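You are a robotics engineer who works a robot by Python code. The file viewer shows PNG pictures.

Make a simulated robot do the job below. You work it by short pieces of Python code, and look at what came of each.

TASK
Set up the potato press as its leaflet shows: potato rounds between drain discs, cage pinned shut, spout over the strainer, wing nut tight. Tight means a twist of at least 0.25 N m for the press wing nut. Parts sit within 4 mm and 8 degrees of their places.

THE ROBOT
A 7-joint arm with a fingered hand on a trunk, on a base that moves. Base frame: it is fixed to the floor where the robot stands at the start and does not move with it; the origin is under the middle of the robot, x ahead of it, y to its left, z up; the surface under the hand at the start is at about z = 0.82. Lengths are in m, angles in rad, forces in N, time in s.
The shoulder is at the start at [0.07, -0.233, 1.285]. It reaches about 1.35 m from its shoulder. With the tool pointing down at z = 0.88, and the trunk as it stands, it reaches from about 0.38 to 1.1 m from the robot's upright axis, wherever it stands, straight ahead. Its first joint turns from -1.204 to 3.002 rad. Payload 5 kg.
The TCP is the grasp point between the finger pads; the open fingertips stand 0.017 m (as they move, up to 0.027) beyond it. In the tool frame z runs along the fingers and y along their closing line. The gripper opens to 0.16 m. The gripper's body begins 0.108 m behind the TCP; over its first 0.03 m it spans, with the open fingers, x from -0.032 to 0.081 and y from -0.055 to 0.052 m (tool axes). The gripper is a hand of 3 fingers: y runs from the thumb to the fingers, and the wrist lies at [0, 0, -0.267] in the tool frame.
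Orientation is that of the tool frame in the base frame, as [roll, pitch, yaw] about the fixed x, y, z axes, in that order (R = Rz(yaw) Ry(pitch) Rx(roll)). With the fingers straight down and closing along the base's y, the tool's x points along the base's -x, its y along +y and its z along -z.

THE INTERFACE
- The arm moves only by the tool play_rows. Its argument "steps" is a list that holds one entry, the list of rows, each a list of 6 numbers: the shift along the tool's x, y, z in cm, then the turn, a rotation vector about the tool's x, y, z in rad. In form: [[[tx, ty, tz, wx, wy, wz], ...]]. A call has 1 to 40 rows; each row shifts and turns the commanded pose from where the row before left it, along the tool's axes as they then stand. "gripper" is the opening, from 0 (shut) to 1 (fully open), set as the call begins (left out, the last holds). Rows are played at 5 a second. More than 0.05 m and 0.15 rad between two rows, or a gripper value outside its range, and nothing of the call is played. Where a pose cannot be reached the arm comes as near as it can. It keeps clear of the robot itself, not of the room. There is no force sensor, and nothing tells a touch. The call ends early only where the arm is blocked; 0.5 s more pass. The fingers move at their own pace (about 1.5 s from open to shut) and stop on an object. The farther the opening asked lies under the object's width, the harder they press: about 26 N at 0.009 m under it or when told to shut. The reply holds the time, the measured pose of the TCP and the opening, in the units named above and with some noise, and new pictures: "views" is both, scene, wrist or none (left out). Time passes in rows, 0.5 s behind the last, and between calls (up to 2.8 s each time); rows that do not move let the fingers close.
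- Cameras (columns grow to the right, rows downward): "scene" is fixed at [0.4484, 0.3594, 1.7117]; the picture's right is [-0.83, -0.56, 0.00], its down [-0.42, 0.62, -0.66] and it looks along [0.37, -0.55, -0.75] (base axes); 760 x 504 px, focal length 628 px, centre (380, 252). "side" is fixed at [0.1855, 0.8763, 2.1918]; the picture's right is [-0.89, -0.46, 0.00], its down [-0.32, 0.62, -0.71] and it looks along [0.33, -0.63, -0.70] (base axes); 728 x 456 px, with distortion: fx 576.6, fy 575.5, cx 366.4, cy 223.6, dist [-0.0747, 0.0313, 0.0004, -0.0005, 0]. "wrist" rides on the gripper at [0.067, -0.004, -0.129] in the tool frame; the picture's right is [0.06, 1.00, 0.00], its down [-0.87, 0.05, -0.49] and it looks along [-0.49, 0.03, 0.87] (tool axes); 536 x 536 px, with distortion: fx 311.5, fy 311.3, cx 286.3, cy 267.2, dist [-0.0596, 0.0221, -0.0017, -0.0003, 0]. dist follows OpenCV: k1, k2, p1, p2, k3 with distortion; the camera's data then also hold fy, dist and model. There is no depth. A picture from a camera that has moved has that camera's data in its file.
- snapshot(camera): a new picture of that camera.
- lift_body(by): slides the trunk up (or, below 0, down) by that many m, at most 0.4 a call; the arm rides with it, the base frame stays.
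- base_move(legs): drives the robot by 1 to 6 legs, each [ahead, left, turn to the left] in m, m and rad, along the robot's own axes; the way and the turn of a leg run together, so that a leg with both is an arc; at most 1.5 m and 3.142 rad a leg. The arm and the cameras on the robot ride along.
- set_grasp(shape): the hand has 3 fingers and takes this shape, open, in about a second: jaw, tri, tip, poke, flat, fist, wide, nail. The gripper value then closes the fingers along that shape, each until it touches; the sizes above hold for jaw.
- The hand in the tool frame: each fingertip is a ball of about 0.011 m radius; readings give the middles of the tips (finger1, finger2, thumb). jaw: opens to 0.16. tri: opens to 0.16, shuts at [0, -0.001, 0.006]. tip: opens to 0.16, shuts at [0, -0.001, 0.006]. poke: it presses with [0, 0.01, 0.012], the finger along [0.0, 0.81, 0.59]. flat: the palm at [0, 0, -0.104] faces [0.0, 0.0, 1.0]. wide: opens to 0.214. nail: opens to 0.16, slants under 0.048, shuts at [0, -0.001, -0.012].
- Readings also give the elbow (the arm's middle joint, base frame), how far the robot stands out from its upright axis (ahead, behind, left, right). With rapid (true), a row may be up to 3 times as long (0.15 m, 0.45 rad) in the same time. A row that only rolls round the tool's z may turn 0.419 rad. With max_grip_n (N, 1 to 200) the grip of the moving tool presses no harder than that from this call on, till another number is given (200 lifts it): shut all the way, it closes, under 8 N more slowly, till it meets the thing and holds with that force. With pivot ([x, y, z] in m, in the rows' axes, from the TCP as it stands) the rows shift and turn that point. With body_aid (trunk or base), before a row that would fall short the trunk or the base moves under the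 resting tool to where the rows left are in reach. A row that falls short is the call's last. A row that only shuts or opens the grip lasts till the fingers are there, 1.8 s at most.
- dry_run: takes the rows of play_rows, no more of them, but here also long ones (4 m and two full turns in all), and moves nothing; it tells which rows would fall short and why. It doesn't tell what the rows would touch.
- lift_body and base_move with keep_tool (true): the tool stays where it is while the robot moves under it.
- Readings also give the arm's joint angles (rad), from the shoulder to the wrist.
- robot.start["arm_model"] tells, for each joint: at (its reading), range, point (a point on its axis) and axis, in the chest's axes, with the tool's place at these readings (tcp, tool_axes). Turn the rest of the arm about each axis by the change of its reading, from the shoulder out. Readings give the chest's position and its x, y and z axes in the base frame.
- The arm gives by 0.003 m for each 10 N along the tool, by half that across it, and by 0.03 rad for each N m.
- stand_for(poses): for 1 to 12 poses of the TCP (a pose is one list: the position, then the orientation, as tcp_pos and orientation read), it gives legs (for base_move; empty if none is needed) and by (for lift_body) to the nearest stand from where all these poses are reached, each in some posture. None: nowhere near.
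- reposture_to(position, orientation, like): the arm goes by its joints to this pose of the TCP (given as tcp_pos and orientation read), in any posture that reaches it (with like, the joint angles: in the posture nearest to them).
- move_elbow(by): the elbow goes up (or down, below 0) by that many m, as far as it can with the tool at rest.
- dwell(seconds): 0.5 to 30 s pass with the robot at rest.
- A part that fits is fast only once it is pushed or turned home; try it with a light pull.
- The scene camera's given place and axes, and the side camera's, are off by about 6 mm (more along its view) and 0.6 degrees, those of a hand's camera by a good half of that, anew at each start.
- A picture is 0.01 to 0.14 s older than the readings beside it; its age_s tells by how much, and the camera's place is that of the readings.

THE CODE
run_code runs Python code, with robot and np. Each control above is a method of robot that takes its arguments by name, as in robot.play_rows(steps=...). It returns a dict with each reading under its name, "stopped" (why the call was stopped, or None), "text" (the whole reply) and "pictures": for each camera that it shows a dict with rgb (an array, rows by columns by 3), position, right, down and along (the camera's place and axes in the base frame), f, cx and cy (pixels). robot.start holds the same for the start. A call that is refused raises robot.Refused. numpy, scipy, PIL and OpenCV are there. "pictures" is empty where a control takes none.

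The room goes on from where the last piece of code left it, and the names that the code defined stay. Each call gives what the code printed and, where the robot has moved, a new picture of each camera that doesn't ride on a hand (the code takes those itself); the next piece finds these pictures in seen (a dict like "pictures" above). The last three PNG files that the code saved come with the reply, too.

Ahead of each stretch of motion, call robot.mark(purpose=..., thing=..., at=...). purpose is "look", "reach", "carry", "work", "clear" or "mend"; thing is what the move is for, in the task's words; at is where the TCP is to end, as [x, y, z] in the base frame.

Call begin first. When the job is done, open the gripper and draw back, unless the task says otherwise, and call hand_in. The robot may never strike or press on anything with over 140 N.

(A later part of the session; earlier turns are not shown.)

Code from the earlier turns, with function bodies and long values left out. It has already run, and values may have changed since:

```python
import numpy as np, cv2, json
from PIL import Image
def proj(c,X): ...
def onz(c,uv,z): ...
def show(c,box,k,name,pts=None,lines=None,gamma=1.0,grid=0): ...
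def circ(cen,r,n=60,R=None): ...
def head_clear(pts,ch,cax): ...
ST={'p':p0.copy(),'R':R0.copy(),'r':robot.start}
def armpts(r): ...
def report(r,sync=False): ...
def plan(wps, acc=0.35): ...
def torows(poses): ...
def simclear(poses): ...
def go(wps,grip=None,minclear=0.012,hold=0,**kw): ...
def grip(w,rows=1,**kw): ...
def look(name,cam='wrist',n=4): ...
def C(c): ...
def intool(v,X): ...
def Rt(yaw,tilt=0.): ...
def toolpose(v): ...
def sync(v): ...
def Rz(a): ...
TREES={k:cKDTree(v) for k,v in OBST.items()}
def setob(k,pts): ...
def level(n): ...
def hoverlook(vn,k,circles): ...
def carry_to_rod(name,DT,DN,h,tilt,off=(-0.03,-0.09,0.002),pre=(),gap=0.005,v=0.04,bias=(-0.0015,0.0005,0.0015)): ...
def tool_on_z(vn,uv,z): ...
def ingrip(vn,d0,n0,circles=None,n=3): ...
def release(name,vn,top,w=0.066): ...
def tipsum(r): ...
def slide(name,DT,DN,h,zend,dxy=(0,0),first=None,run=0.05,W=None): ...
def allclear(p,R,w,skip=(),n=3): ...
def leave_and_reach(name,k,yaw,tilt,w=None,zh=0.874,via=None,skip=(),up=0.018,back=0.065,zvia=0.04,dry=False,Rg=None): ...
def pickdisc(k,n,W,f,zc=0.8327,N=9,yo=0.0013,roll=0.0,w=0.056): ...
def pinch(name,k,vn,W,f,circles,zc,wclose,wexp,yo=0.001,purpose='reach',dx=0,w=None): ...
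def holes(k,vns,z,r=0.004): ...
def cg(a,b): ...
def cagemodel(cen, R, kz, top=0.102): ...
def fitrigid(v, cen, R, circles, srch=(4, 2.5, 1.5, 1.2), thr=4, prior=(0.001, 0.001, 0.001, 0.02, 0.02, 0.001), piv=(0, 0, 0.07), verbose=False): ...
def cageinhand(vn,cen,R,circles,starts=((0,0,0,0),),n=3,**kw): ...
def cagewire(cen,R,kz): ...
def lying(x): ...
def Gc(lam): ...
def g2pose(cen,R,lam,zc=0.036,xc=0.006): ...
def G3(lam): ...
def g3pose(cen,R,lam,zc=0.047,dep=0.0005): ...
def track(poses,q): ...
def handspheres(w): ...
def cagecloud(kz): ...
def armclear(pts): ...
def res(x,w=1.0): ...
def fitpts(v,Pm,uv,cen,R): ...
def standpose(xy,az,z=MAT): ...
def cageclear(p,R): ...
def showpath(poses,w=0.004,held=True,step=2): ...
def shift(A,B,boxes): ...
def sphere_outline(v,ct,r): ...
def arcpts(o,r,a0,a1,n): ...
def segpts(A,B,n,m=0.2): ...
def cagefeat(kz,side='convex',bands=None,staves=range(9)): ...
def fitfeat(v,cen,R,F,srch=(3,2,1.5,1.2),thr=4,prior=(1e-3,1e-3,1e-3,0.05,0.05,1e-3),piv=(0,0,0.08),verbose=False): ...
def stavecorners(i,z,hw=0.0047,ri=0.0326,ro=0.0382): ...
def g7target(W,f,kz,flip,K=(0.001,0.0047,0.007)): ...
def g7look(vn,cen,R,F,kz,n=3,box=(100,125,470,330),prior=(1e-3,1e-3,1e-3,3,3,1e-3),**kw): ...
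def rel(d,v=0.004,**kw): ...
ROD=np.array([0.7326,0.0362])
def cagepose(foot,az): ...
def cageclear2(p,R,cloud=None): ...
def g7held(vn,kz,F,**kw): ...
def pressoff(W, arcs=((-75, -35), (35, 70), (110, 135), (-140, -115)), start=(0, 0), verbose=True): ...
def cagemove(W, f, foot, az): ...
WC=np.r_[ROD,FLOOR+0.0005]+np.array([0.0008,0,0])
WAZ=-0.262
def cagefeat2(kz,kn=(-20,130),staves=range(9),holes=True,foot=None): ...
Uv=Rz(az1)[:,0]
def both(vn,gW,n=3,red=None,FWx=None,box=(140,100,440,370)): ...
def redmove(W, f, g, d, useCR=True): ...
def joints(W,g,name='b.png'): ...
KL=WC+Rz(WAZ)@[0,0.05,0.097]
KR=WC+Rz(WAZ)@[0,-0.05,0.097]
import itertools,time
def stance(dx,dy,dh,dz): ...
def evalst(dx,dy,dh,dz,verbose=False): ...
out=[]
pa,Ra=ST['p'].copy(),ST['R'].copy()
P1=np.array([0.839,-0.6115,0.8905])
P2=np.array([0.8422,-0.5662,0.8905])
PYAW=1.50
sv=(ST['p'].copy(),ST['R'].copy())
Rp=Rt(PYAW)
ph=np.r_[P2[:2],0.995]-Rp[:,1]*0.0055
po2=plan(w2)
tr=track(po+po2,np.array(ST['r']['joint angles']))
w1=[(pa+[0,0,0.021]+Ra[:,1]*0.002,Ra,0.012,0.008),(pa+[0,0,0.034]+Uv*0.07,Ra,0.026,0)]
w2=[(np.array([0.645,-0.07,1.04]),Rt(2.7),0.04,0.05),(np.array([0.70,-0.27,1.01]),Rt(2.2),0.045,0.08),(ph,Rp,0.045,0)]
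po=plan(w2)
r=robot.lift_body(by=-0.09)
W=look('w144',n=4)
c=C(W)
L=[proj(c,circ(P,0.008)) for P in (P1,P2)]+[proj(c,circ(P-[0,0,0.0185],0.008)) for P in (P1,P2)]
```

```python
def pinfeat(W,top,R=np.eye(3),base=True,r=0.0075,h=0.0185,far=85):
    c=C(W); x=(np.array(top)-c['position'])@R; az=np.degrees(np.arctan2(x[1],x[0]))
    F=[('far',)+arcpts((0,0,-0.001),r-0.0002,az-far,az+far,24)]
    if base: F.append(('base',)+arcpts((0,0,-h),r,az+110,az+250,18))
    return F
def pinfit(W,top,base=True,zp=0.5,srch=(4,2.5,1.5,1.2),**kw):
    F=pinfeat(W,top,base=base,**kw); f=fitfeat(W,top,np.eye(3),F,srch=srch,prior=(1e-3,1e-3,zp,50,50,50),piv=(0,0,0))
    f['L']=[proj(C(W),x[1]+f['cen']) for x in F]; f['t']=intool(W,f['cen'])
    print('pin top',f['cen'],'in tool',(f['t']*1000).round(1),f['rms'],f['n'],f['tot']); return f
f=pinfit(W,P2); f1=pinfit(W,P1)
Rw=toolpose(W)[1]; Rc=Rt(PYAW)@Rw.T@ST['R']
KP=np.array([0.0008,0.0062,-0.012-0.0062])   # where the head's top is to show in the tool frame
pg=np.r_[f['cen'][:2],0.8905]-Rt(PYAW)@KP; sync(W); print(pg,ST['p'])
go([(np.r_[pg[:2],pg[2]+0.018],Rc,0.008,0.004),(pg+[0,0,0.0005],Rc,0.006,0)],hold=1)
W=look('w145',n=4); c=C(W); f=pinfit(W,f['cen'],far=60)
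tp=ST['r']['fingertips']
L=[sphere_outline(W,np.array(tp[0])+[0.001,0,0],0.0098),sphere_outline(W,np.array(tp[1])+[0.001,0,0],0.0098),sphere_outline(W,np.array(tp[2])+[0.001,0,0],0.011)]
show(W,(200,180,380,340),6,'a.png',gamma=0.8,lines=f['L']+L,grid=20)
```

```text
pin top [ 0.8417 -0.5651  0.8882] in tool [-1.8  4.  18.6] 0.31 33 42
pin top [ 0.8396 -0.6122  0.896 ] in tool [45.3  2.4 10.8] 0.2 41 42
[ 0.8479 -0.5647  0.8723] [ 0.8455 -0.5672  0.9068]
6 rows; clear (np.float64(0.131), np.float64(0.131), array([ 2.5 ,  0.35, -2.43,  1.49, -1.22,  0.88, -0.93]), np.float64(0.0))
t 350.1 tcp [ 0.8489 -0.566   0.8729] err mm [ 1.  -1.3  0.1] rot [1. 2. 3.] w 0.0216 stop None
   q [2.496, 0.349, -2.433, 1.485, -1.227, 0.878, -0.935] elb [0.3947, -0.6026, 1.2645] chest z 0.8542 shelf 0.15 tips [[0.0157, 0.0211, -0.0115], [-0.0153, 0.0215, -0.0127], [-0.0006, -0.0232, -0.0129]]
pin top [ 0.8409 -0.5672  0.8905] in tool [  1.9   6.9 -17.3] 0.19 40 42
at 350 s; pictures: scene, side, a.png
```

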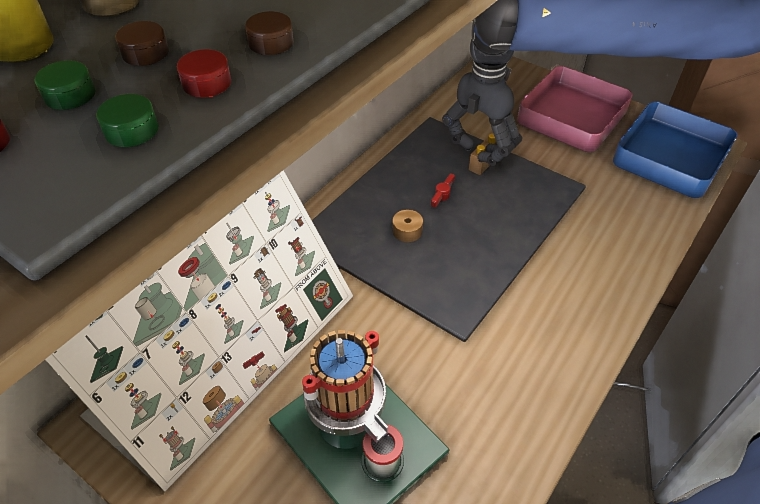

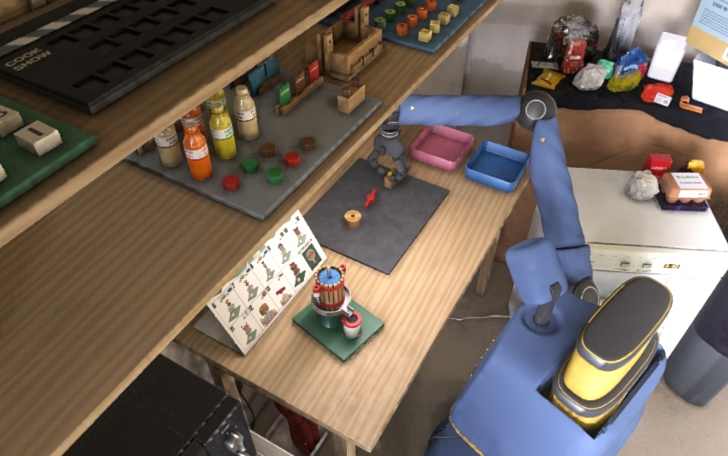

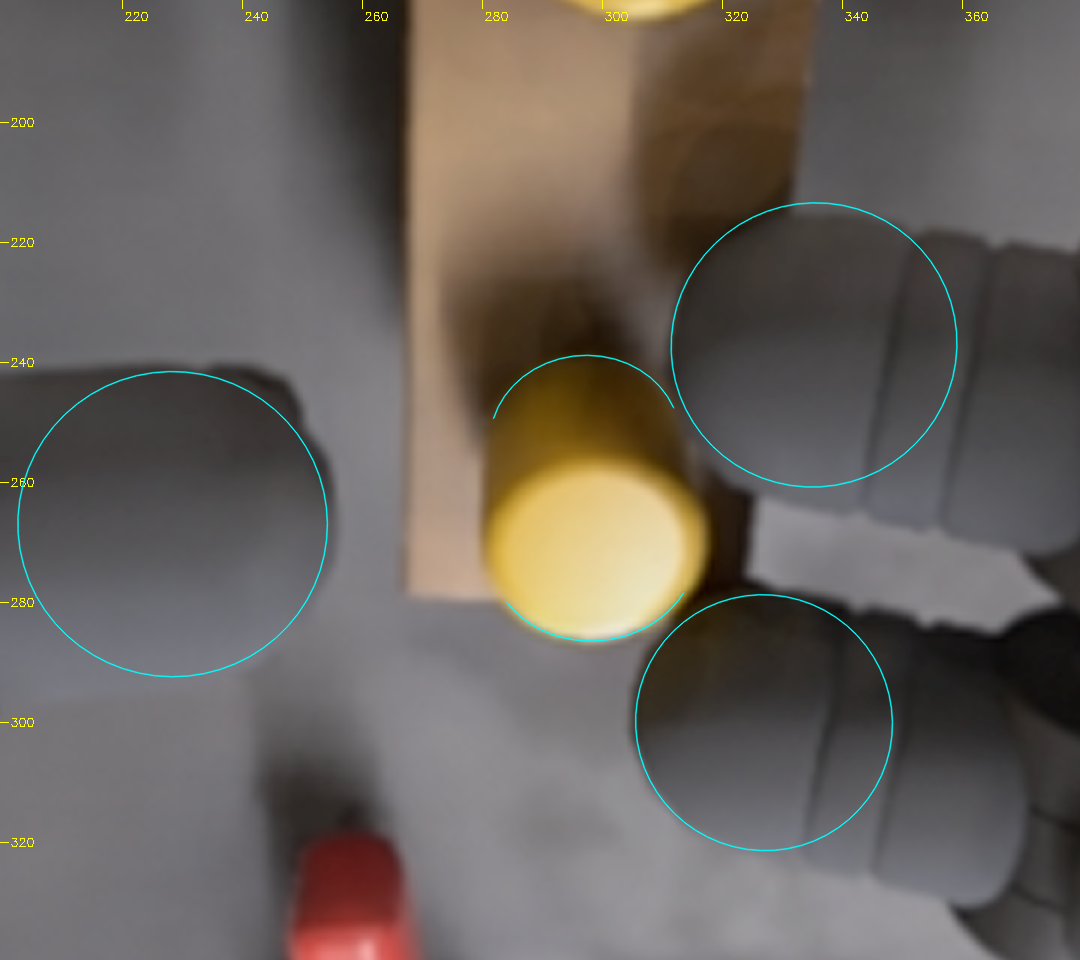

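```python
rel([0.0012,0.0012,0.0007])
r=grip(0.0,rows=1,max_grip_n=8)
W=look('w146',n=4); c=C(W); f=pinfit(W,f['cen'],far=50,base=False,zp=3)
tp=ST['r']['fingertips']
L=[sphere_outline(W,np.array(tp[0])+[0.001,0,0],0.0098),sphere_outline(W,np.array(tp[1])+[0.001,0,0],0.0098),sphere_outline(W,np.array(tp[2])+[0.001,0,0],0.011)]
show(W,(200,180,380,340),6,'a.png',gamma=0.8,lines=f['L']+L,grid=20)
```

```text
1 rows; clear (np.float64(0.151), np.float64(0.151), array([ 2.5 ,  0.36, -2.43,  1.49, -1.23,  0.88, -0.93]), np.float64(0.0))
t 350.7 tcp [ 0.8471 -0.567   0.8719] err mm [ 0.5 -1.2 -0.2] rot [1. 2. 3.] w 0.0218 stop None
   q [2.498, 0.353, -2.431, 1.491, -1.227, 0.876, -0.935] elb [0.3966, -0.6049, 1.268] chest z 0.8541 shelf 0.151 tips [[0.0157, 0.0211, -0.0115], [-0.0153, 0.0215, -0.0127], [-0.0006, -0.0232, -0.0129]]
t 352.3 tcp [ 0.847  -0.567   0.8716] err mm [ 0.4 -1.2 -0.5] rot [1. 2. 3.] w 0.0042 stop None
   q [2.498, 0.353, -2.431, 1.491, -1.227, 0.876, -0.935] elb [0.3966, -0.6049, 1.268] chest z 0.8541 shelf 0.151 tips [[0.0143, 0.0111, -0.0127], [-0.0149, 0.0099, -0.0132], [0.0005, -0.0141, -0.0137]]
pin top [ 0.8423 -0.5666  0.8906] in tool [  0.9   4.2 -18.7] 0.1 24 24
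at 352 s; pictures: scene, side, a.png
```

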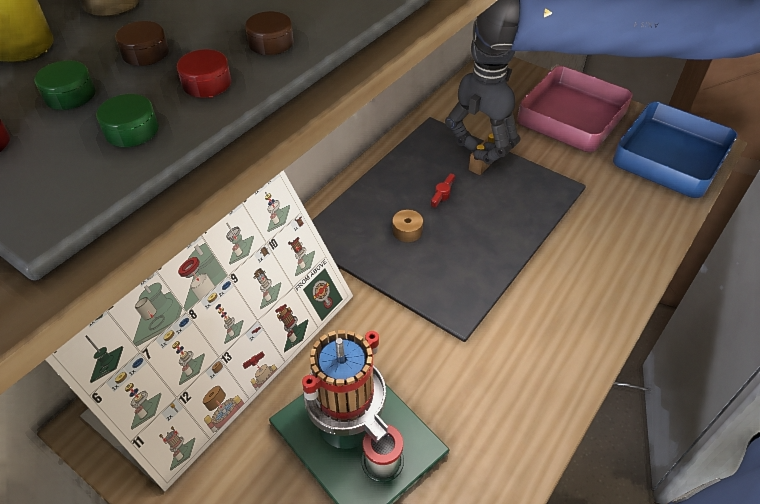

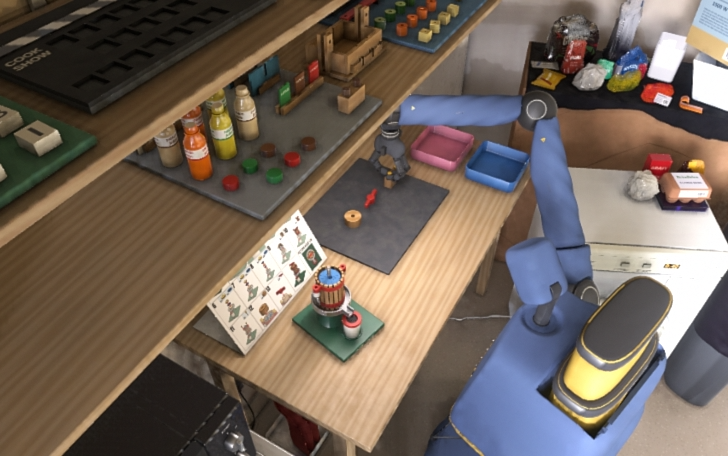

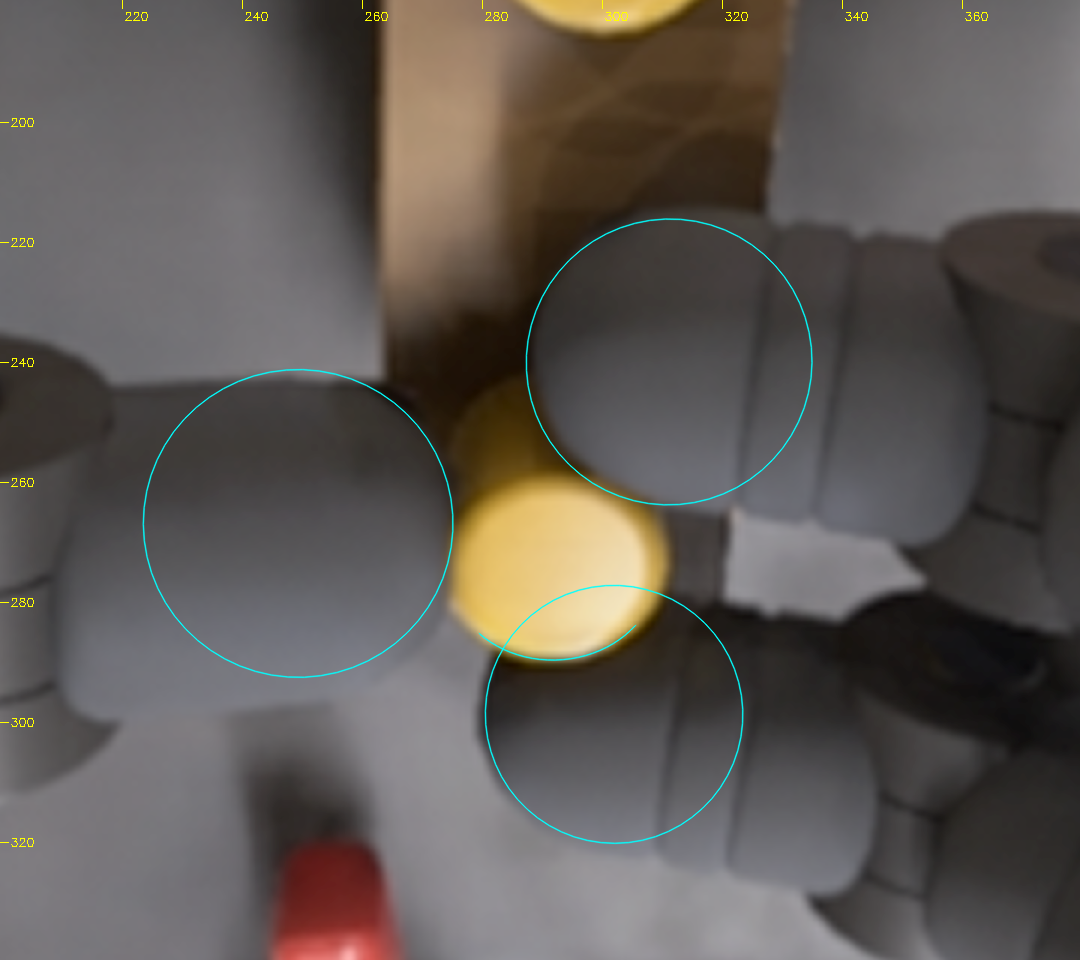

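```python
W0=W
robot.mark(purpose='carry',thing='first yellow pin',at=[float(KL[0]),float(KL[1]),1.016])
go([(ST['p']+[0,0,0.012],ST['R'],0.004,0.004),(ST['p']+[0,0,0.047],ST['R'],0.008,0)])
W=look('w147',n=6); c=C(W); print(shift(W0,W,[(278,262,308,290)]))
show(W,(220,130,360,320),5.5,'a.png',gamma=0.7,grid=20)
S=look('s147','scene',8); show(S,(450,100,530,185),11,'b.png',gamma=0.7,grid=10)
```

```text
8 rows; clear (np.float64(0.12), np.float64(0.12), array([ 2.54,  0.31, -2.46,  1.42, -1.27,  0.96, -1.01]), np.float64(0.0))
t 354.3 tcp [ 0.8462 -0.5674  0.9198] err mm [-0.4 -1.6  0.7] rot [ 3. -1.  3.] w 0.0009 stop None
   q [2.538, 0.312, -2.463, 1.422, -1.281, 0.953, -1.018] elb [0.3925, -0.5806, 1.2838] chest z 0.8541 shelf 0.119 tips [[0.0157, 0.0109, -0.0116], [-0.015, 0.0085, -0.013], [0.0003, -0.0129, -0.0134]]
[(1.31, -0.97, 0.98)]
at 354 s; pictures: scene, side, a.png, b.png
```

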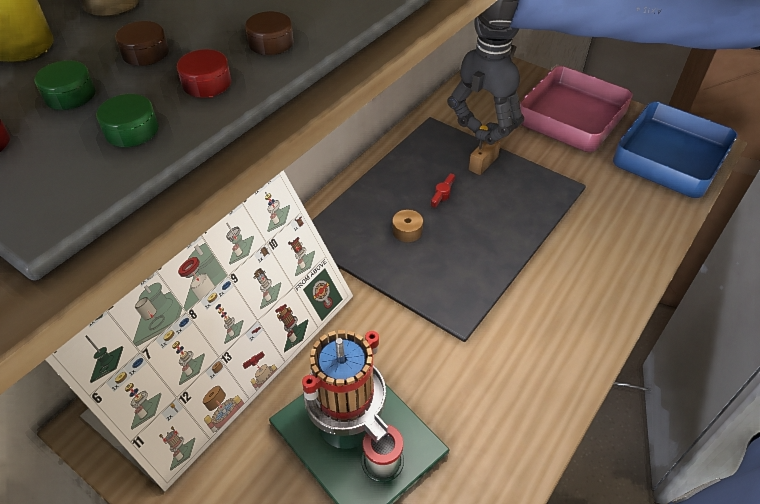

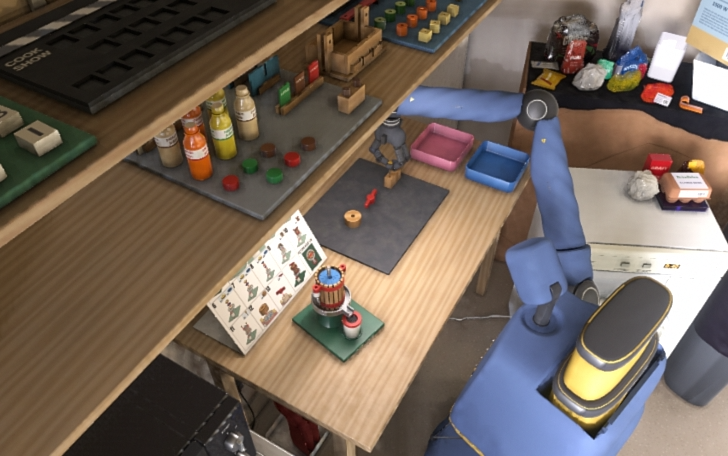

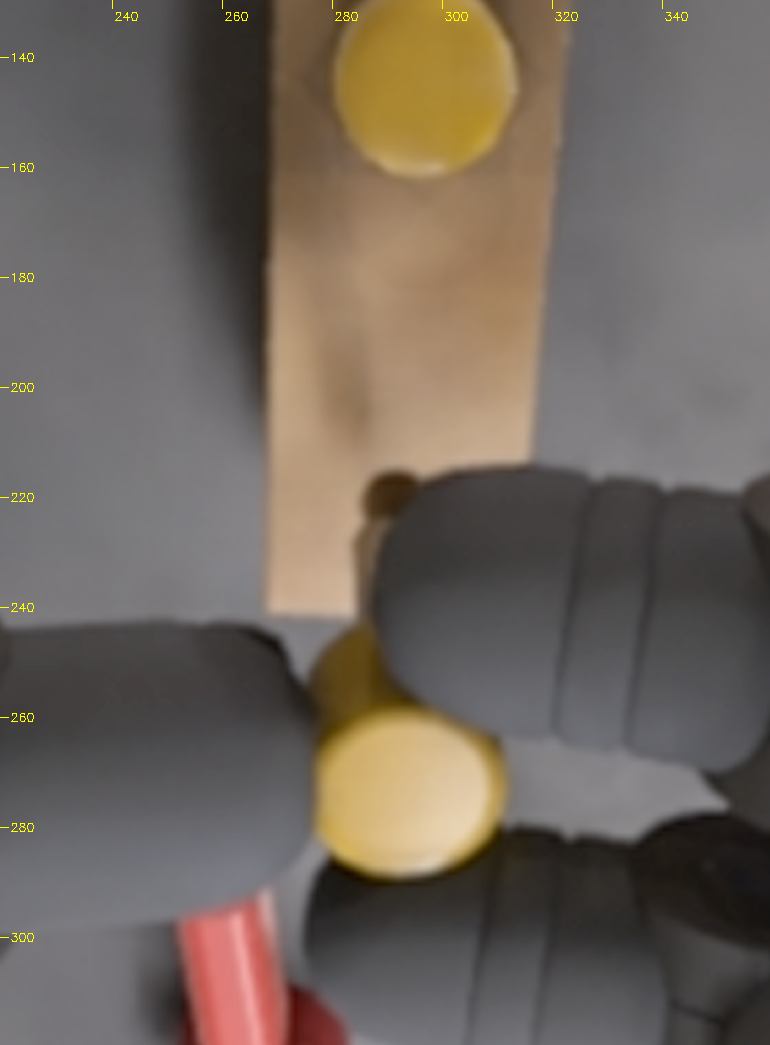

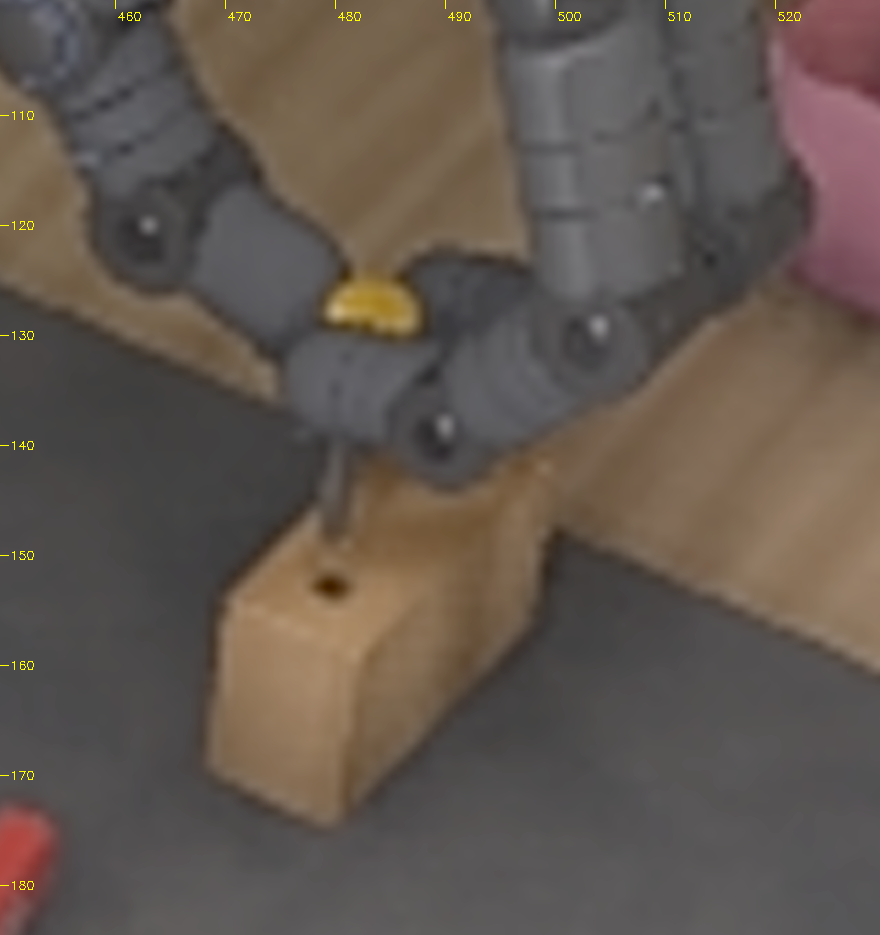

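```python
cs=C(S); p,Rw=toolpose(W)
hole_s=onz(cs,(479.6,152.8),0.872); hole_w=onz(c,(291.3,220),0.872); print('hole',hole_s,hole_w)
for z in (0.880,0.882,0.884,0.886): print(z,proj(cs,np.r_[hole_s[:2],z]))
def pinwire(top,ax,L=0.036,rs=0.0028):
    ax=np.array(ax)/np.linalg.norm(ax); a=np.cross(ax,[0.3,0.8,0.1]); a/=np.linalg.norm(a); b=np.cross(ax,a); t=np.linspace(0,2*np.pi,40)[:,None]; ci=a*np.cos(t)+b*np.sin(t)
    return [top+ax*d+ci*r for d,r in ((0.001,0.0074),(0.0185,0.0075),(0.0185+L/2,rs),(0.0185+L-0.003,rs),(0.0185+L,rs*0.55))]
f=pinfit(W,p+Rw@np.array([0.0013,0.0048,-0.0187]),far=70,base=False,zp=3)
L=[proj(c,x) for x in pinwire(f['cen'],Rw[:,2])]
a=show(W,(262,205,322,295),11,None,gamma=0.7,grid=10,lines=L); b=show(W,(262,205,322,295),11,None,gamma=0.7,grid=10)
Image.fromarray(np.hstack([a,b])).save('a.png')
```

```text
hole [ 0.843  -0.5689  0.872 ] [ 0.8401 -0.5667  0.872 ]
0.88 [[480.0724 149.7002]]
0.882 [[480.1912 148.9206]]
0.884 [[480.3103 148.1391]]
0.886 [[480.4297 147.3558]]
pin top [ 0.8404 -0.5674  0.9383] in tool [  1.3   4.6 -18.7] 0.15 24 24
at 354 s; pictures: a.png
```

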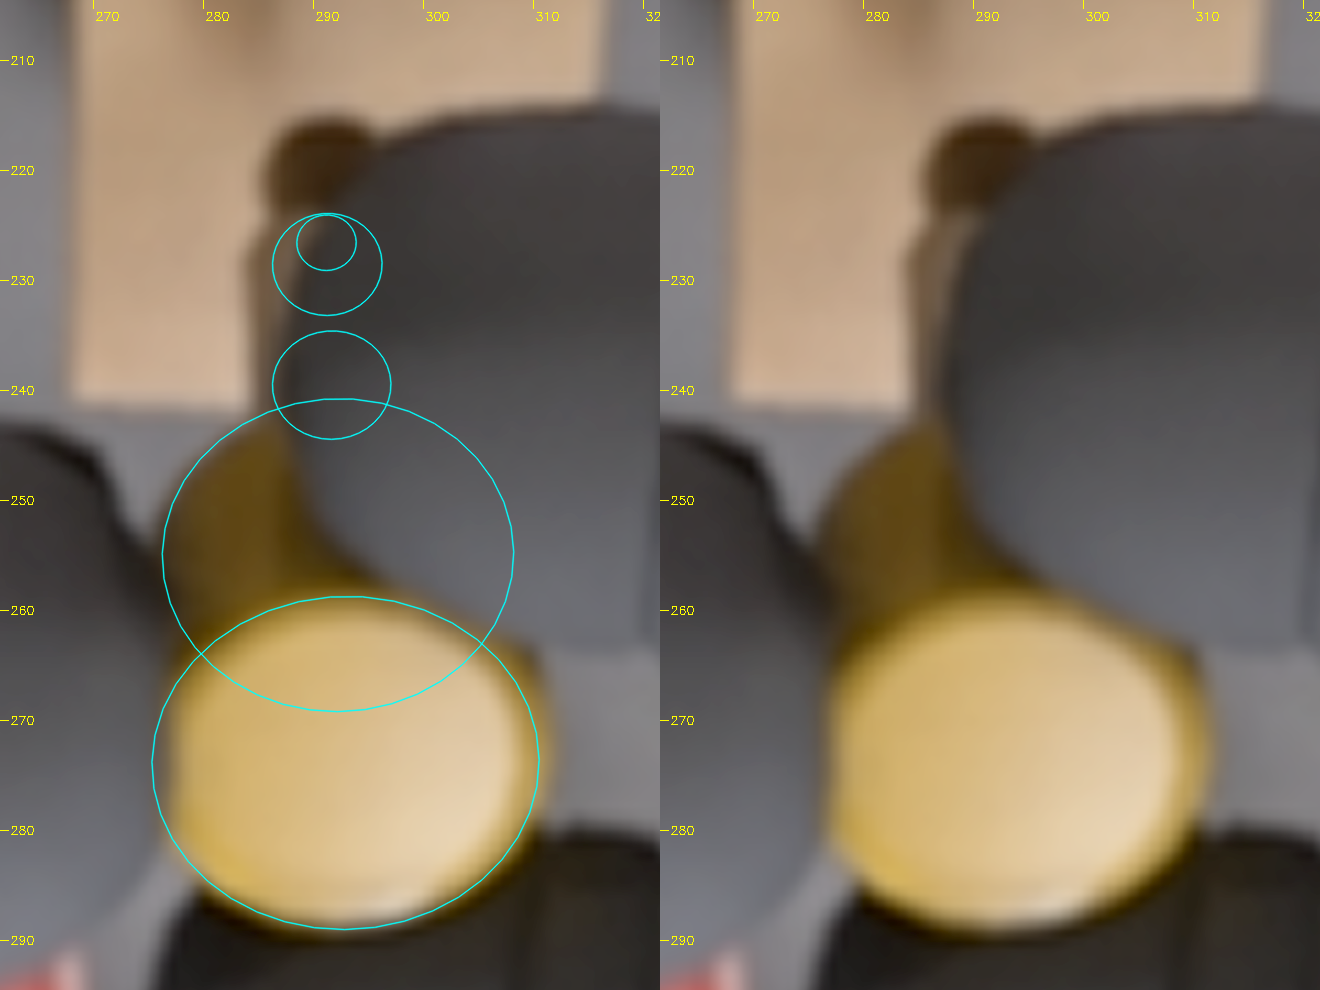

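```python
PT_=np.array([0.0009,0.0035,0.037]); PH_=f['t'].copy(); WPIN=W
setob('pin2',None)
r=robot.base_move(legs=[[0,0,0.15]]); print(r['text']); report(r,sync=True)
ch=np.array(r['chest position']); cax=np.array(r['chest axes'])
W=look('w148',n=3); print(shift(WPIN,W,[(278,262,308,290)]))
show(W,(0,0,536,536),2,'a.png',gamma=0.8,lines=[proj(C(W),circ(P1,0.0075)),proj(C(W),circ([0.867,-0.338,0.862],0.028))])
```

```text
clock: 355.3
tcp_pos: [0.91, -0.4586, 0.919]
orientation: [-3.141, 0.003, -1.491]
width: 0.0009
shape: nail
fingertips: [[0.0157, 0.0109, -0.0116], [-0.0152, 0.0067, -0.0129], [0.0003, -0.0129, -0.0134]]
joint angles: [2.538, 0.312, -2.463, 1.422, -1.281, 0.953, -1.018]
elbow: [0.4623, -0.5362, 1.2833]
trunk travel left (down, up): [-0.245, 0.695]
robot x, y, heading: [0.1372, -0.0846, -0.186]
stands out: [0.91, 0.28, 0.28, 0.486]
chest position: [0.143, -0.0883, 0.8542]
chest axes: [[0.9819, -0.1896, -0.0042], [0.1896, 0.9819, 0.0033], [0.0035, -0.004, 1.0]]
t 355.3 tcp [ 0.91   -0.4586  0.919 ] err mm [0. 0. 0.] rot [0. 0. 0.] w 0.0009 stop None
   q [2.538, 0.312, -2.463, 1.422, -1.281, 0.953, -1.018] elb [0.4623, -0.5362, 1.2833] chest z 0.8542 shelf 0.114 tips [[0.0157, 0.0109, -0.0116], [-0.0152, 0.0067, -0.0129], [0.0003, -0.0129, -0.0134]]
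[(-0.2, -0.07, 0.99)]
at 355 s; pictures: scene, side, a.png
```

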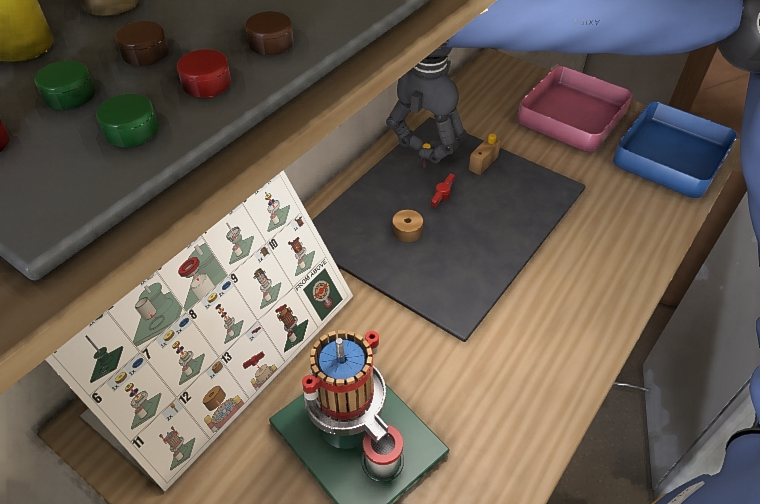

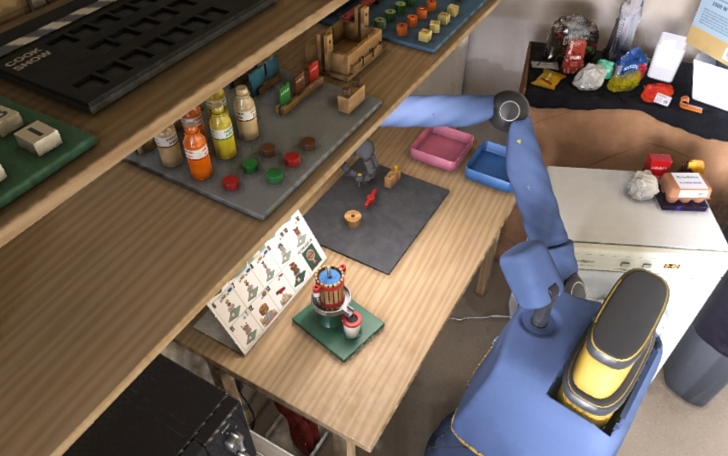

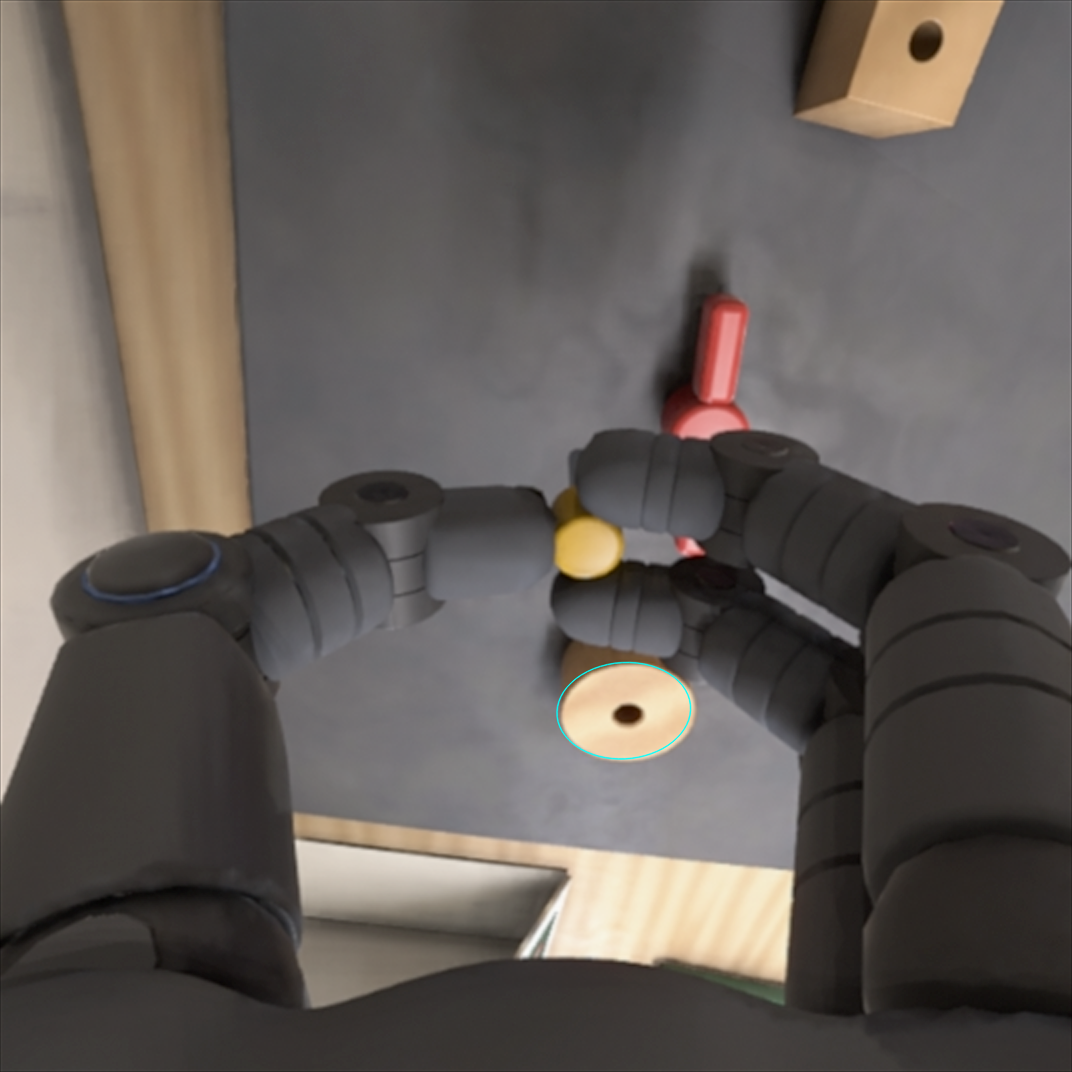

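```python
IYAW=WAZ+np.pi/2; Ri=Rt(IYAW); LAT=Rz(WAZ)[:,1]
def tippose(tip,R): return np.array(tip,float)-R@PT_,R
def pinclear(p,R):
    X=p+np.array([PT_*t+PH_*(1-t) for t in np.linspace(0,1,8)])@R.T
    return min([(round(float(T_.query(X)[0].min()*1000-3),1),k) for k,T_ in TREES.items()])
def pathinfo(wps,w,step=2,held=None):
    po=plan(wps); q=np.array(ST['r']['joint angles']); tr=track(po,q)
    for i in sorted(set(list(range(0,len(po),step))+[len(po)-1])):
        p_,R_=po[i]; print(i,p_.round(3),tr[i][0].round(2),round(tr[i][1],3),'sh',round(tr[i][2],3),'hd',round(head_clear(tr[i][3],ch,cax),3),allclear(p_,R_,w,n=1),held(p_,R_) if held else '')
    print(simclear(po)); print(robot.dry_run(steps=[torows(po)[:40]])['text'][:300])
hov=KL+[0,0,0.005]
front=[(*tippose([0.76,-0.25,0.96],Rt(1.5)),0.045,0.08),(*tippose([0.665,0.0,1.015],Ri),0.04,0.04),(*tippose([0.70,0.105,1.02],Ri),0.025,0.025),(*tippose(hov+LAT*0.008,Ri),0.015,0)]
back=[(*tippose([0.83,-0.25,0.96],Rt(1.5)),0.045,0.08),(*tippose([0.805,0.02,1.005],Ri),0.04,0.03),(*tippose([0.785,0.085,1.02],Ri),0.025,0.015),(*tippose(hov+LAT*0.004,Ri),0.015,0)]
pathinfo(front,0.002,2,pinclear); pathinfo(back,0.002,2,pinclear)
```

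```text
0 [ 0.906 -0.452  0.921] [ 2.54  0.32 -2.46  1.43 -1.28  0.95 -1.  ] 0.0 sh 0.111 hd 0.159 [(71.3, 'nut')] (37.2, 'nut')
2 [ 0.878 -0.412  0.936] [ 2.57  0.33 -2.39  1.51 -1.3   0.94 -0.9 ] 0.0 sh 0.1 hd 0.158 [(81.1, 'block')] (43.1, 'nut')
4 [ 0.83  -0.344  0.962] [ 2.62  0.33 -2.27  1.62 -1.32  0.95 -0.72] 0.0 sh 0.083 hd 0.155 [(100.5, 'block')] (60.9, 'block')
6 [ 0.782 -0.272  0.987] [ 2.66  0.32 -2.15  1.69 -1.34  0.99 -0.53] 0.0 sh 0.065 hd 0.149 [(138.4, 'block')] (116.8, 'block')
8 [ 0.746 -0.201  1.007] [ 2.68  0.27 -2.04  1.72 -1.35  1.02 -0.36] 0.0 sh 0.052 hd 0.139 [(149.1, 'rcage')] (178.8, 'rcage')
10 [ 0.717 -0.128  1.024] [ 2.69  0.21 -1.94  1.71 -1.36  1.06 -0.19] 0.0 sh 0.044 hd 0.124 [(83.0, 'rcage')] (104.6, 'wcage')
12 [ 0.69  -0.055  1.04 ] [ 2.69  0.13 -1.85  1.67 -1.36  1.09 -0.05] 0.0 sh 0.05 hd 0.104 [(42.8, 'rcage')] (43.2, 'rcage')
14 [0.675 0.006 1.051] [ 2.7   0.05 -1.8   1.6  -1.38  1.12  0.04] 0.0 sh 0.053 hd 0.083 [(30.8, 'rod')] (25.4, 'rcage')
16 [0.687 0.054 1.055] [ 2.71 -0.04 -1.81  1.5  -1.38  1.15  0.02] 0.0 sh 0.047 hd 0.056 [(8.7, 'rod')] (10.0, 'rcage')
18 [0.705 0.096 1.057] [ 2.72 -0.14 -1.85  1.39 -1.38  1.19 -0.02] 0.0 sh 0.04 hd 0.024 [(37.7, 'rod')] (24.1, 'rcage')
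20 [0.734 0.097 1.057] [ 2.72 -0.18 -1.92  1.32 -1.37  1.23 -0.08] 0.0 sh 0.026 hd 0.011 [(39.1, 'rod')] (9.8, 'rcage')
22 [0.752 0.092 1.056] [ 2.72 -0.2  -1.97  1.28 -1.37  1.25 -0.13] 0.0 sh 0.023 hd 0.006 [(32.8, 'rod')] (2.1, 'rcage')
(np.float64(0.025), np.float64(0.025), array([ 2.73, -0.22, -1.98,  1.27, -1.37,  1.27, -0.14]), np.float64(0.0))
every row is in reach
fingertips at the last pose, as now bent (base frame): [[0.738, 0.081, 1.067], [0.749, 0.109, 1.068], [0.765, 0.089, 1.069]]
0 [ 0.908 -0.452  0.922] [ 2.54  0.32 -2.46  1.43 -1.28  0.95 -1.01] 0.0 sh 0.111 hd 0.158 [(71.8, 'nut')] (38.6, 'nut')
2 [ 0.892 -0.409  0.937] [ 2.56  0.31 -2.4   1.47 -1.3   0.96 -0.92] 0.0 sh 0.1 hd 0.154 [(81.6, 'block')] (48.8, 'nut')
4 [ 0.865 -0.335  0.965] [ 2.59  0.27 -2.3   1.51 -1.33  0.98 -0.76] 0.0 sh 0.08 hd 0.144 [(103.7, 'block')] (62.9, 'block')
6 [ 0.84  -0.257  0.991] [ 2.61  0.22 -2.2   1.53 -1.36  1.01 -0.61] 0.0 sh 0.062 hd 0.13 [(114.9, 'leaflet')] (105.0, 'block')
8 [ 0.827 -0.183  1.008] [ 2.62  0.14 -2.12  1.5  -1.38  1.05 -0.49] 0.0 sh 0.051 hd 0.113 [(98.3, 'leaflet')] (112.3, 'leaflet')
10 [ 0.82  -0.107  1.021] [ 2.62  0.05 -2.06  1.43 -1.4   1.08 -0.39] 0.0 sh 0.043 hd 0.089 [(78.1, 'rcage')] (120.3, 'tray')
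12 [ 0.813 -0.031  1.033] [ 2.62 -0.06 -2.02  1.34 -1.43  1.13 -0.31] 0.0 sh 0.035 hd 0.06 [(26.5, 'wcage')] (58.3, 'wcage')
14 [0.806 0.027 1.044] [ 2.64 -0.15 -2.02  1.25 -1.46  1.18 -0.29] 0.0 sh 0.029 hd 0.032 [(18.4, 'rod')] (25.7, 'wcage')
16 [0.793 0.071 1.054] [ 2.68 -0.23 -2.03  1.19 -1.47  1.25 -0.29] 0.0 sh 0.025 hd 0.005 [(24.1, 'rod')] (22.4, 'wcage')
18 [0.769 0.087 1.057] [ 2.69 -0.22 -1.97  1.22 -1.47  1.24 -0.23] 0.0 sh 0.021 hd 0.005 [(32.1, 'rod')] (8.5, 'rcage')
20 [0.751 0.088 1.056] [ 2.69 -0.19 -1.92  1.27 -1.47  1.2  -0.18] 0.0 sh 0.019 hd 0.013 [(29.2, 'rod')] (2.1, 'rcage')
(np.float64(0.021), np.float64(0.021), array([ 2.7 , -0.21, -1.93,  1.25, -1.47,  1.23, -0.19]), np.float64(0.0))
every row is in reach
fingertips at the last pose, as now bent (base frame): [[0.737, 0.077, 1.067], [0.748, 0.105, 1.068], [0.764, 0.086, 1.069]]
at 355 s; pictures: scene, side
```

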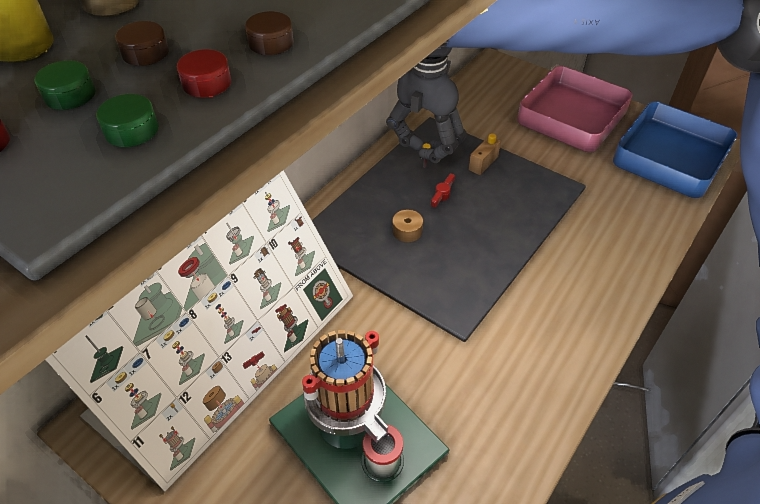

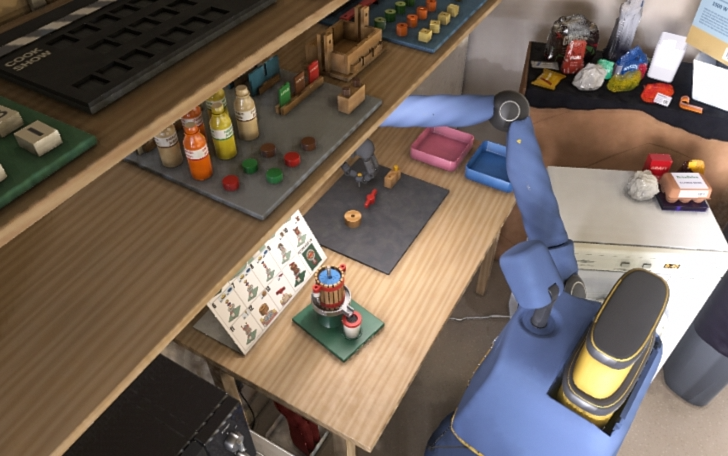

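```python
front=[(*tippose([0.76,-0.25,0.96],Rt(1.5)),0.045,0.08),(*tippose([0.655,-0.01,1.022],Ri),0.04,0.04),(*tippose([0.672,0.105,1.026],Ri),0.025,0.03),(*tippose(hov+LAT*0.003,Ri),0.015,0)]
po=plan(front); print(min(allclear(p_,R_,0.002,n=1)[0] for p_,R_ in po),[pinclear(p_,R_)[0] for p_,R_ in po[-10:]])
go(front)
print('head',head_clear(armpts(ST['r']),ch,cax))
W=look('w149',n=5); c=C(W); p,Rw=toolpose(W); print(shift(WPIN,W,[(278,262,308,290)]),'tip',p+Rw@PT_)
L=[proj(c,x) for x in cagewire(WC,Rz(WAZ),0.080)+cagewire(WC,Rz(WAZ+np.pi),0.097) if len(x)>2 and x[:,2].min()>1.008]+[proj(c,circ(KL,0.0034))]+[proj(c,x) for x in pinwire(p+Rw@PH_,Rw@(PT_-PH_),L=0.037)[3:]]
show(W,(180,40,420,320),4,'a.png',gamma=0.7,grid=20,lines=L); show(W,(245,180,335,300),9,'b.png',gamma=0.6,grid=10)
```

```text
(22.3, 'rod') [32.1, 27.7, 31.3, 38.2, 35.6, 27.0, 18.3, 8.4, 2.7, 2.2]
25 rows; clear (np.float64(0.024), np.float64(0.024), array([ 2.73, -0.21, -1.97,  1.28, -1.37,  1.26, -0.13]), np.float64(0.0))
t 361.5 tcp [0.7512 0.0875 1.0556] err mm [ 0.5  0.1 -0.9] rot [-3.  1. -1.] w 0.0008 stop None
   q [2.759, -0.201, -2.019, 1.319, -1.236, 1.292, -0.035] elb [0.4078, -0.2253, 1.3522] chest z 0.8534 shelf 0.029 tips [[0.0157, 0.0109, -0.0116], [-0.0152, 0.0067, -0.0129], [0.0003, -0.0129, -0.0134]]
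head 0.003816342715100951
[(-0.15, -0.91, 0.87)] tip [0.7485 0.0895 1.0189]
at 361 s; pictures: scene, side, a.png, b.png
```

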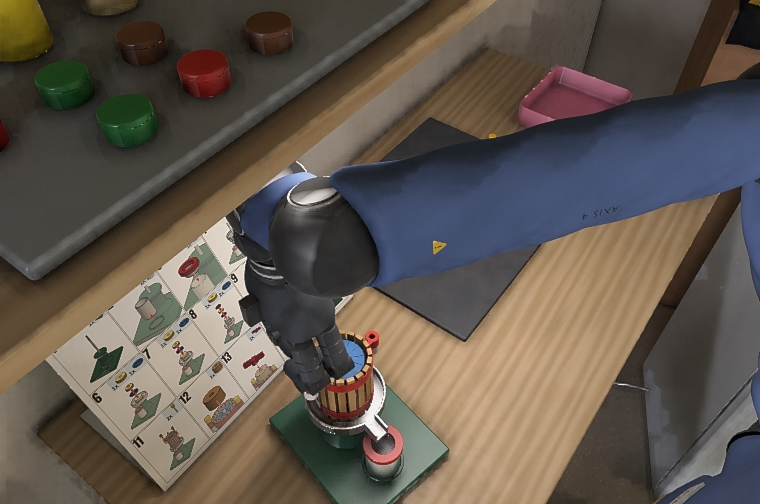

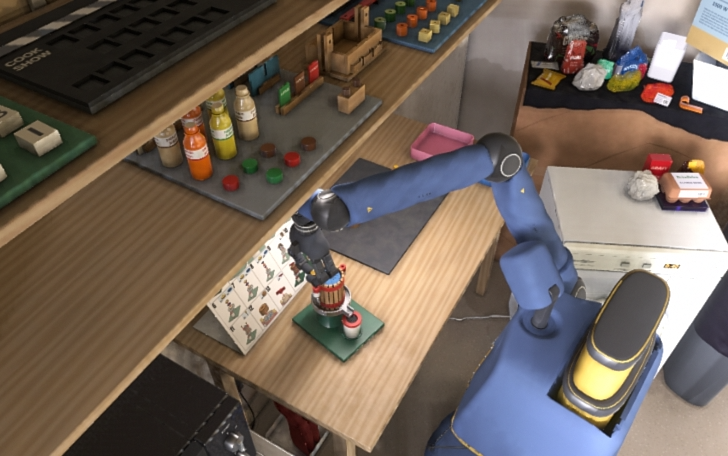

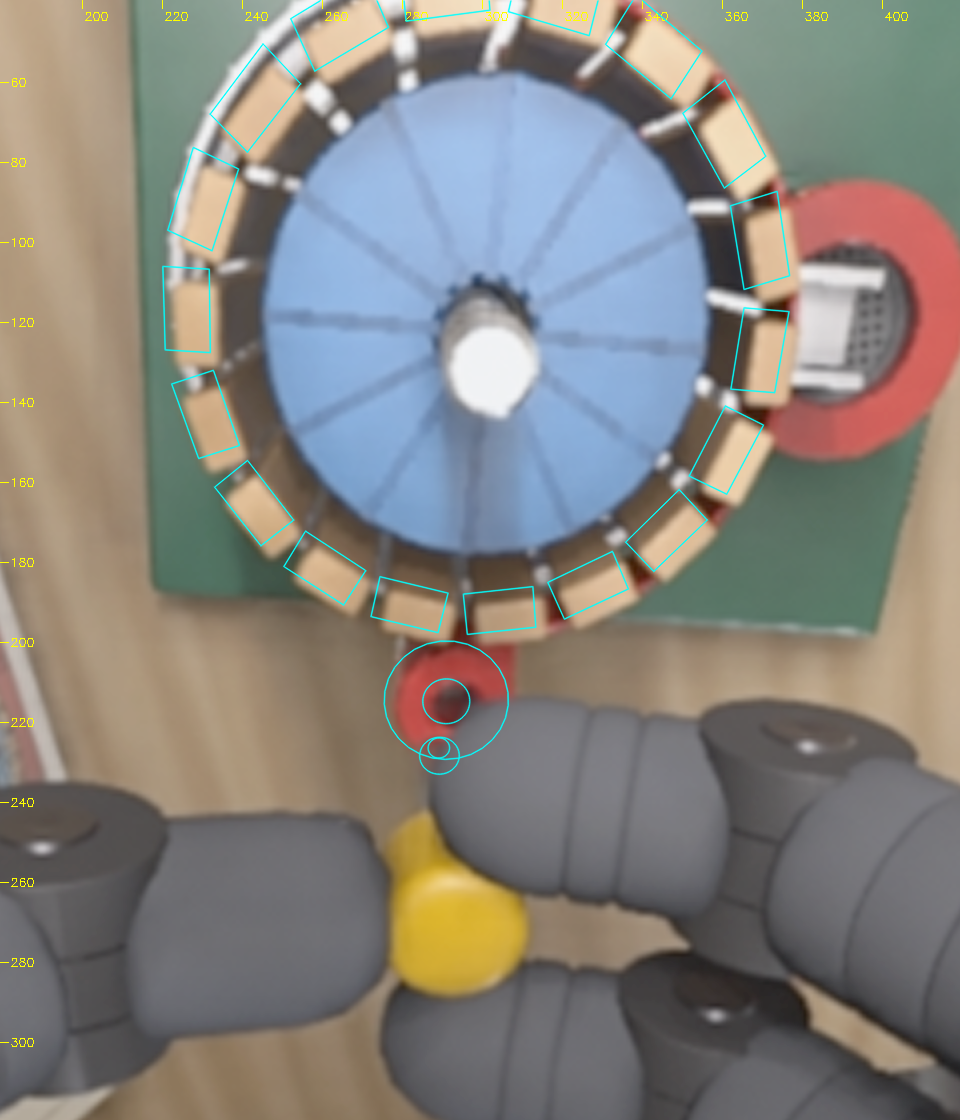

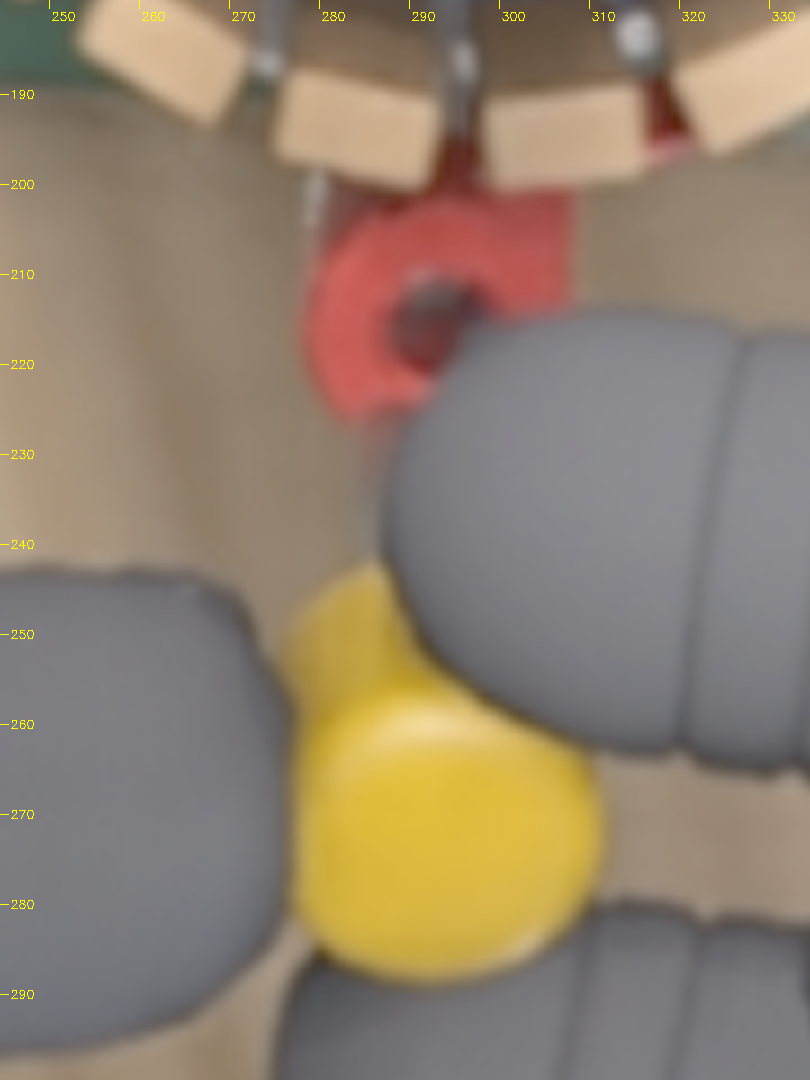

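```python
def ringfit(W,cen,az,vis=None,verbose=False):
    # both halves' stave tops as one body, in the white half's frame
    F=[]; Rr=Rz(np.pi); c=C(W)
    for nm,P_,T_ in cagefeat(0.080):
        if nm.startswith(('hole','kn')): continue
        for tag,R_ in (('w',np.eye(3)),('r',Rr)):
            X=P_@R_.T; u=proj(c,X@Rz(az).T+cen)
            if (u[:,1]>6).all() and (vis is None or vis(u)): F.append((tag+nm,X,T_@R_.T))
    return fitfeat(W,cen,Rz(az),F,srch=(4,3,2,1.5,1.2),prior=(1e-3,1e-3,1e-3,5,5,1e-3),verbose=verbose)
g=ringfit(W,WC+[0,0.001,0],WAZ); print(g['cen'],np.arctan2(g['R'][1,0],g['R'][0,0]),g['R'][:,2],g['rms'],g['n'],g['tot'])
H=g['cen']+g['R']@[0,0.05,0.097]; print('hole',H,proj(c,H),'by eye',onz(c,(293.2,215.8),H[2]-0.0005),'hole in tool',intool(W,H)*1000,'tip',PT_*1000)
L=[proj(c,x) for x in cagewire(g['cen'],g['R'],0.080)+cagewire(g['cen'],g['R']@Rz(np.pi),0.097) if len(x)>2 and x[:,2].min()>1.008]+[proj(c,circ(H,0.0034))]+[proj(c,x) for x in pinwire(p+Rw@PH_,Rw@(PT_-PH_),L=0.037)]
a=show(W,(262,180,322,295),10,None,gamma=0.9,grid=10,lines=L)
im=show(W,(262,180,322,295),10,None).astype(float); im=np.clip((im-im[450:560,150:300].mean((0,1)))*4+128,0,255).astype(np.uint8)
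Image.fromarray(np.hstack([a,im])).save('a.png')
```

```text
[0.7324 0.0378 0.9189] -0.2577297065921715 [0.0004 0.0006 1.    ] 0.28 193 216
hole [0.7452 0.0862 1.0159] [[293.6764 218.0322]] by eye [0.7452 0.085  1.0154] hole in tool [ 4.9837  5.8299 40.0478] tip [ 0.9  3.5 37. ]
at 361 s; pictures: a.png
```

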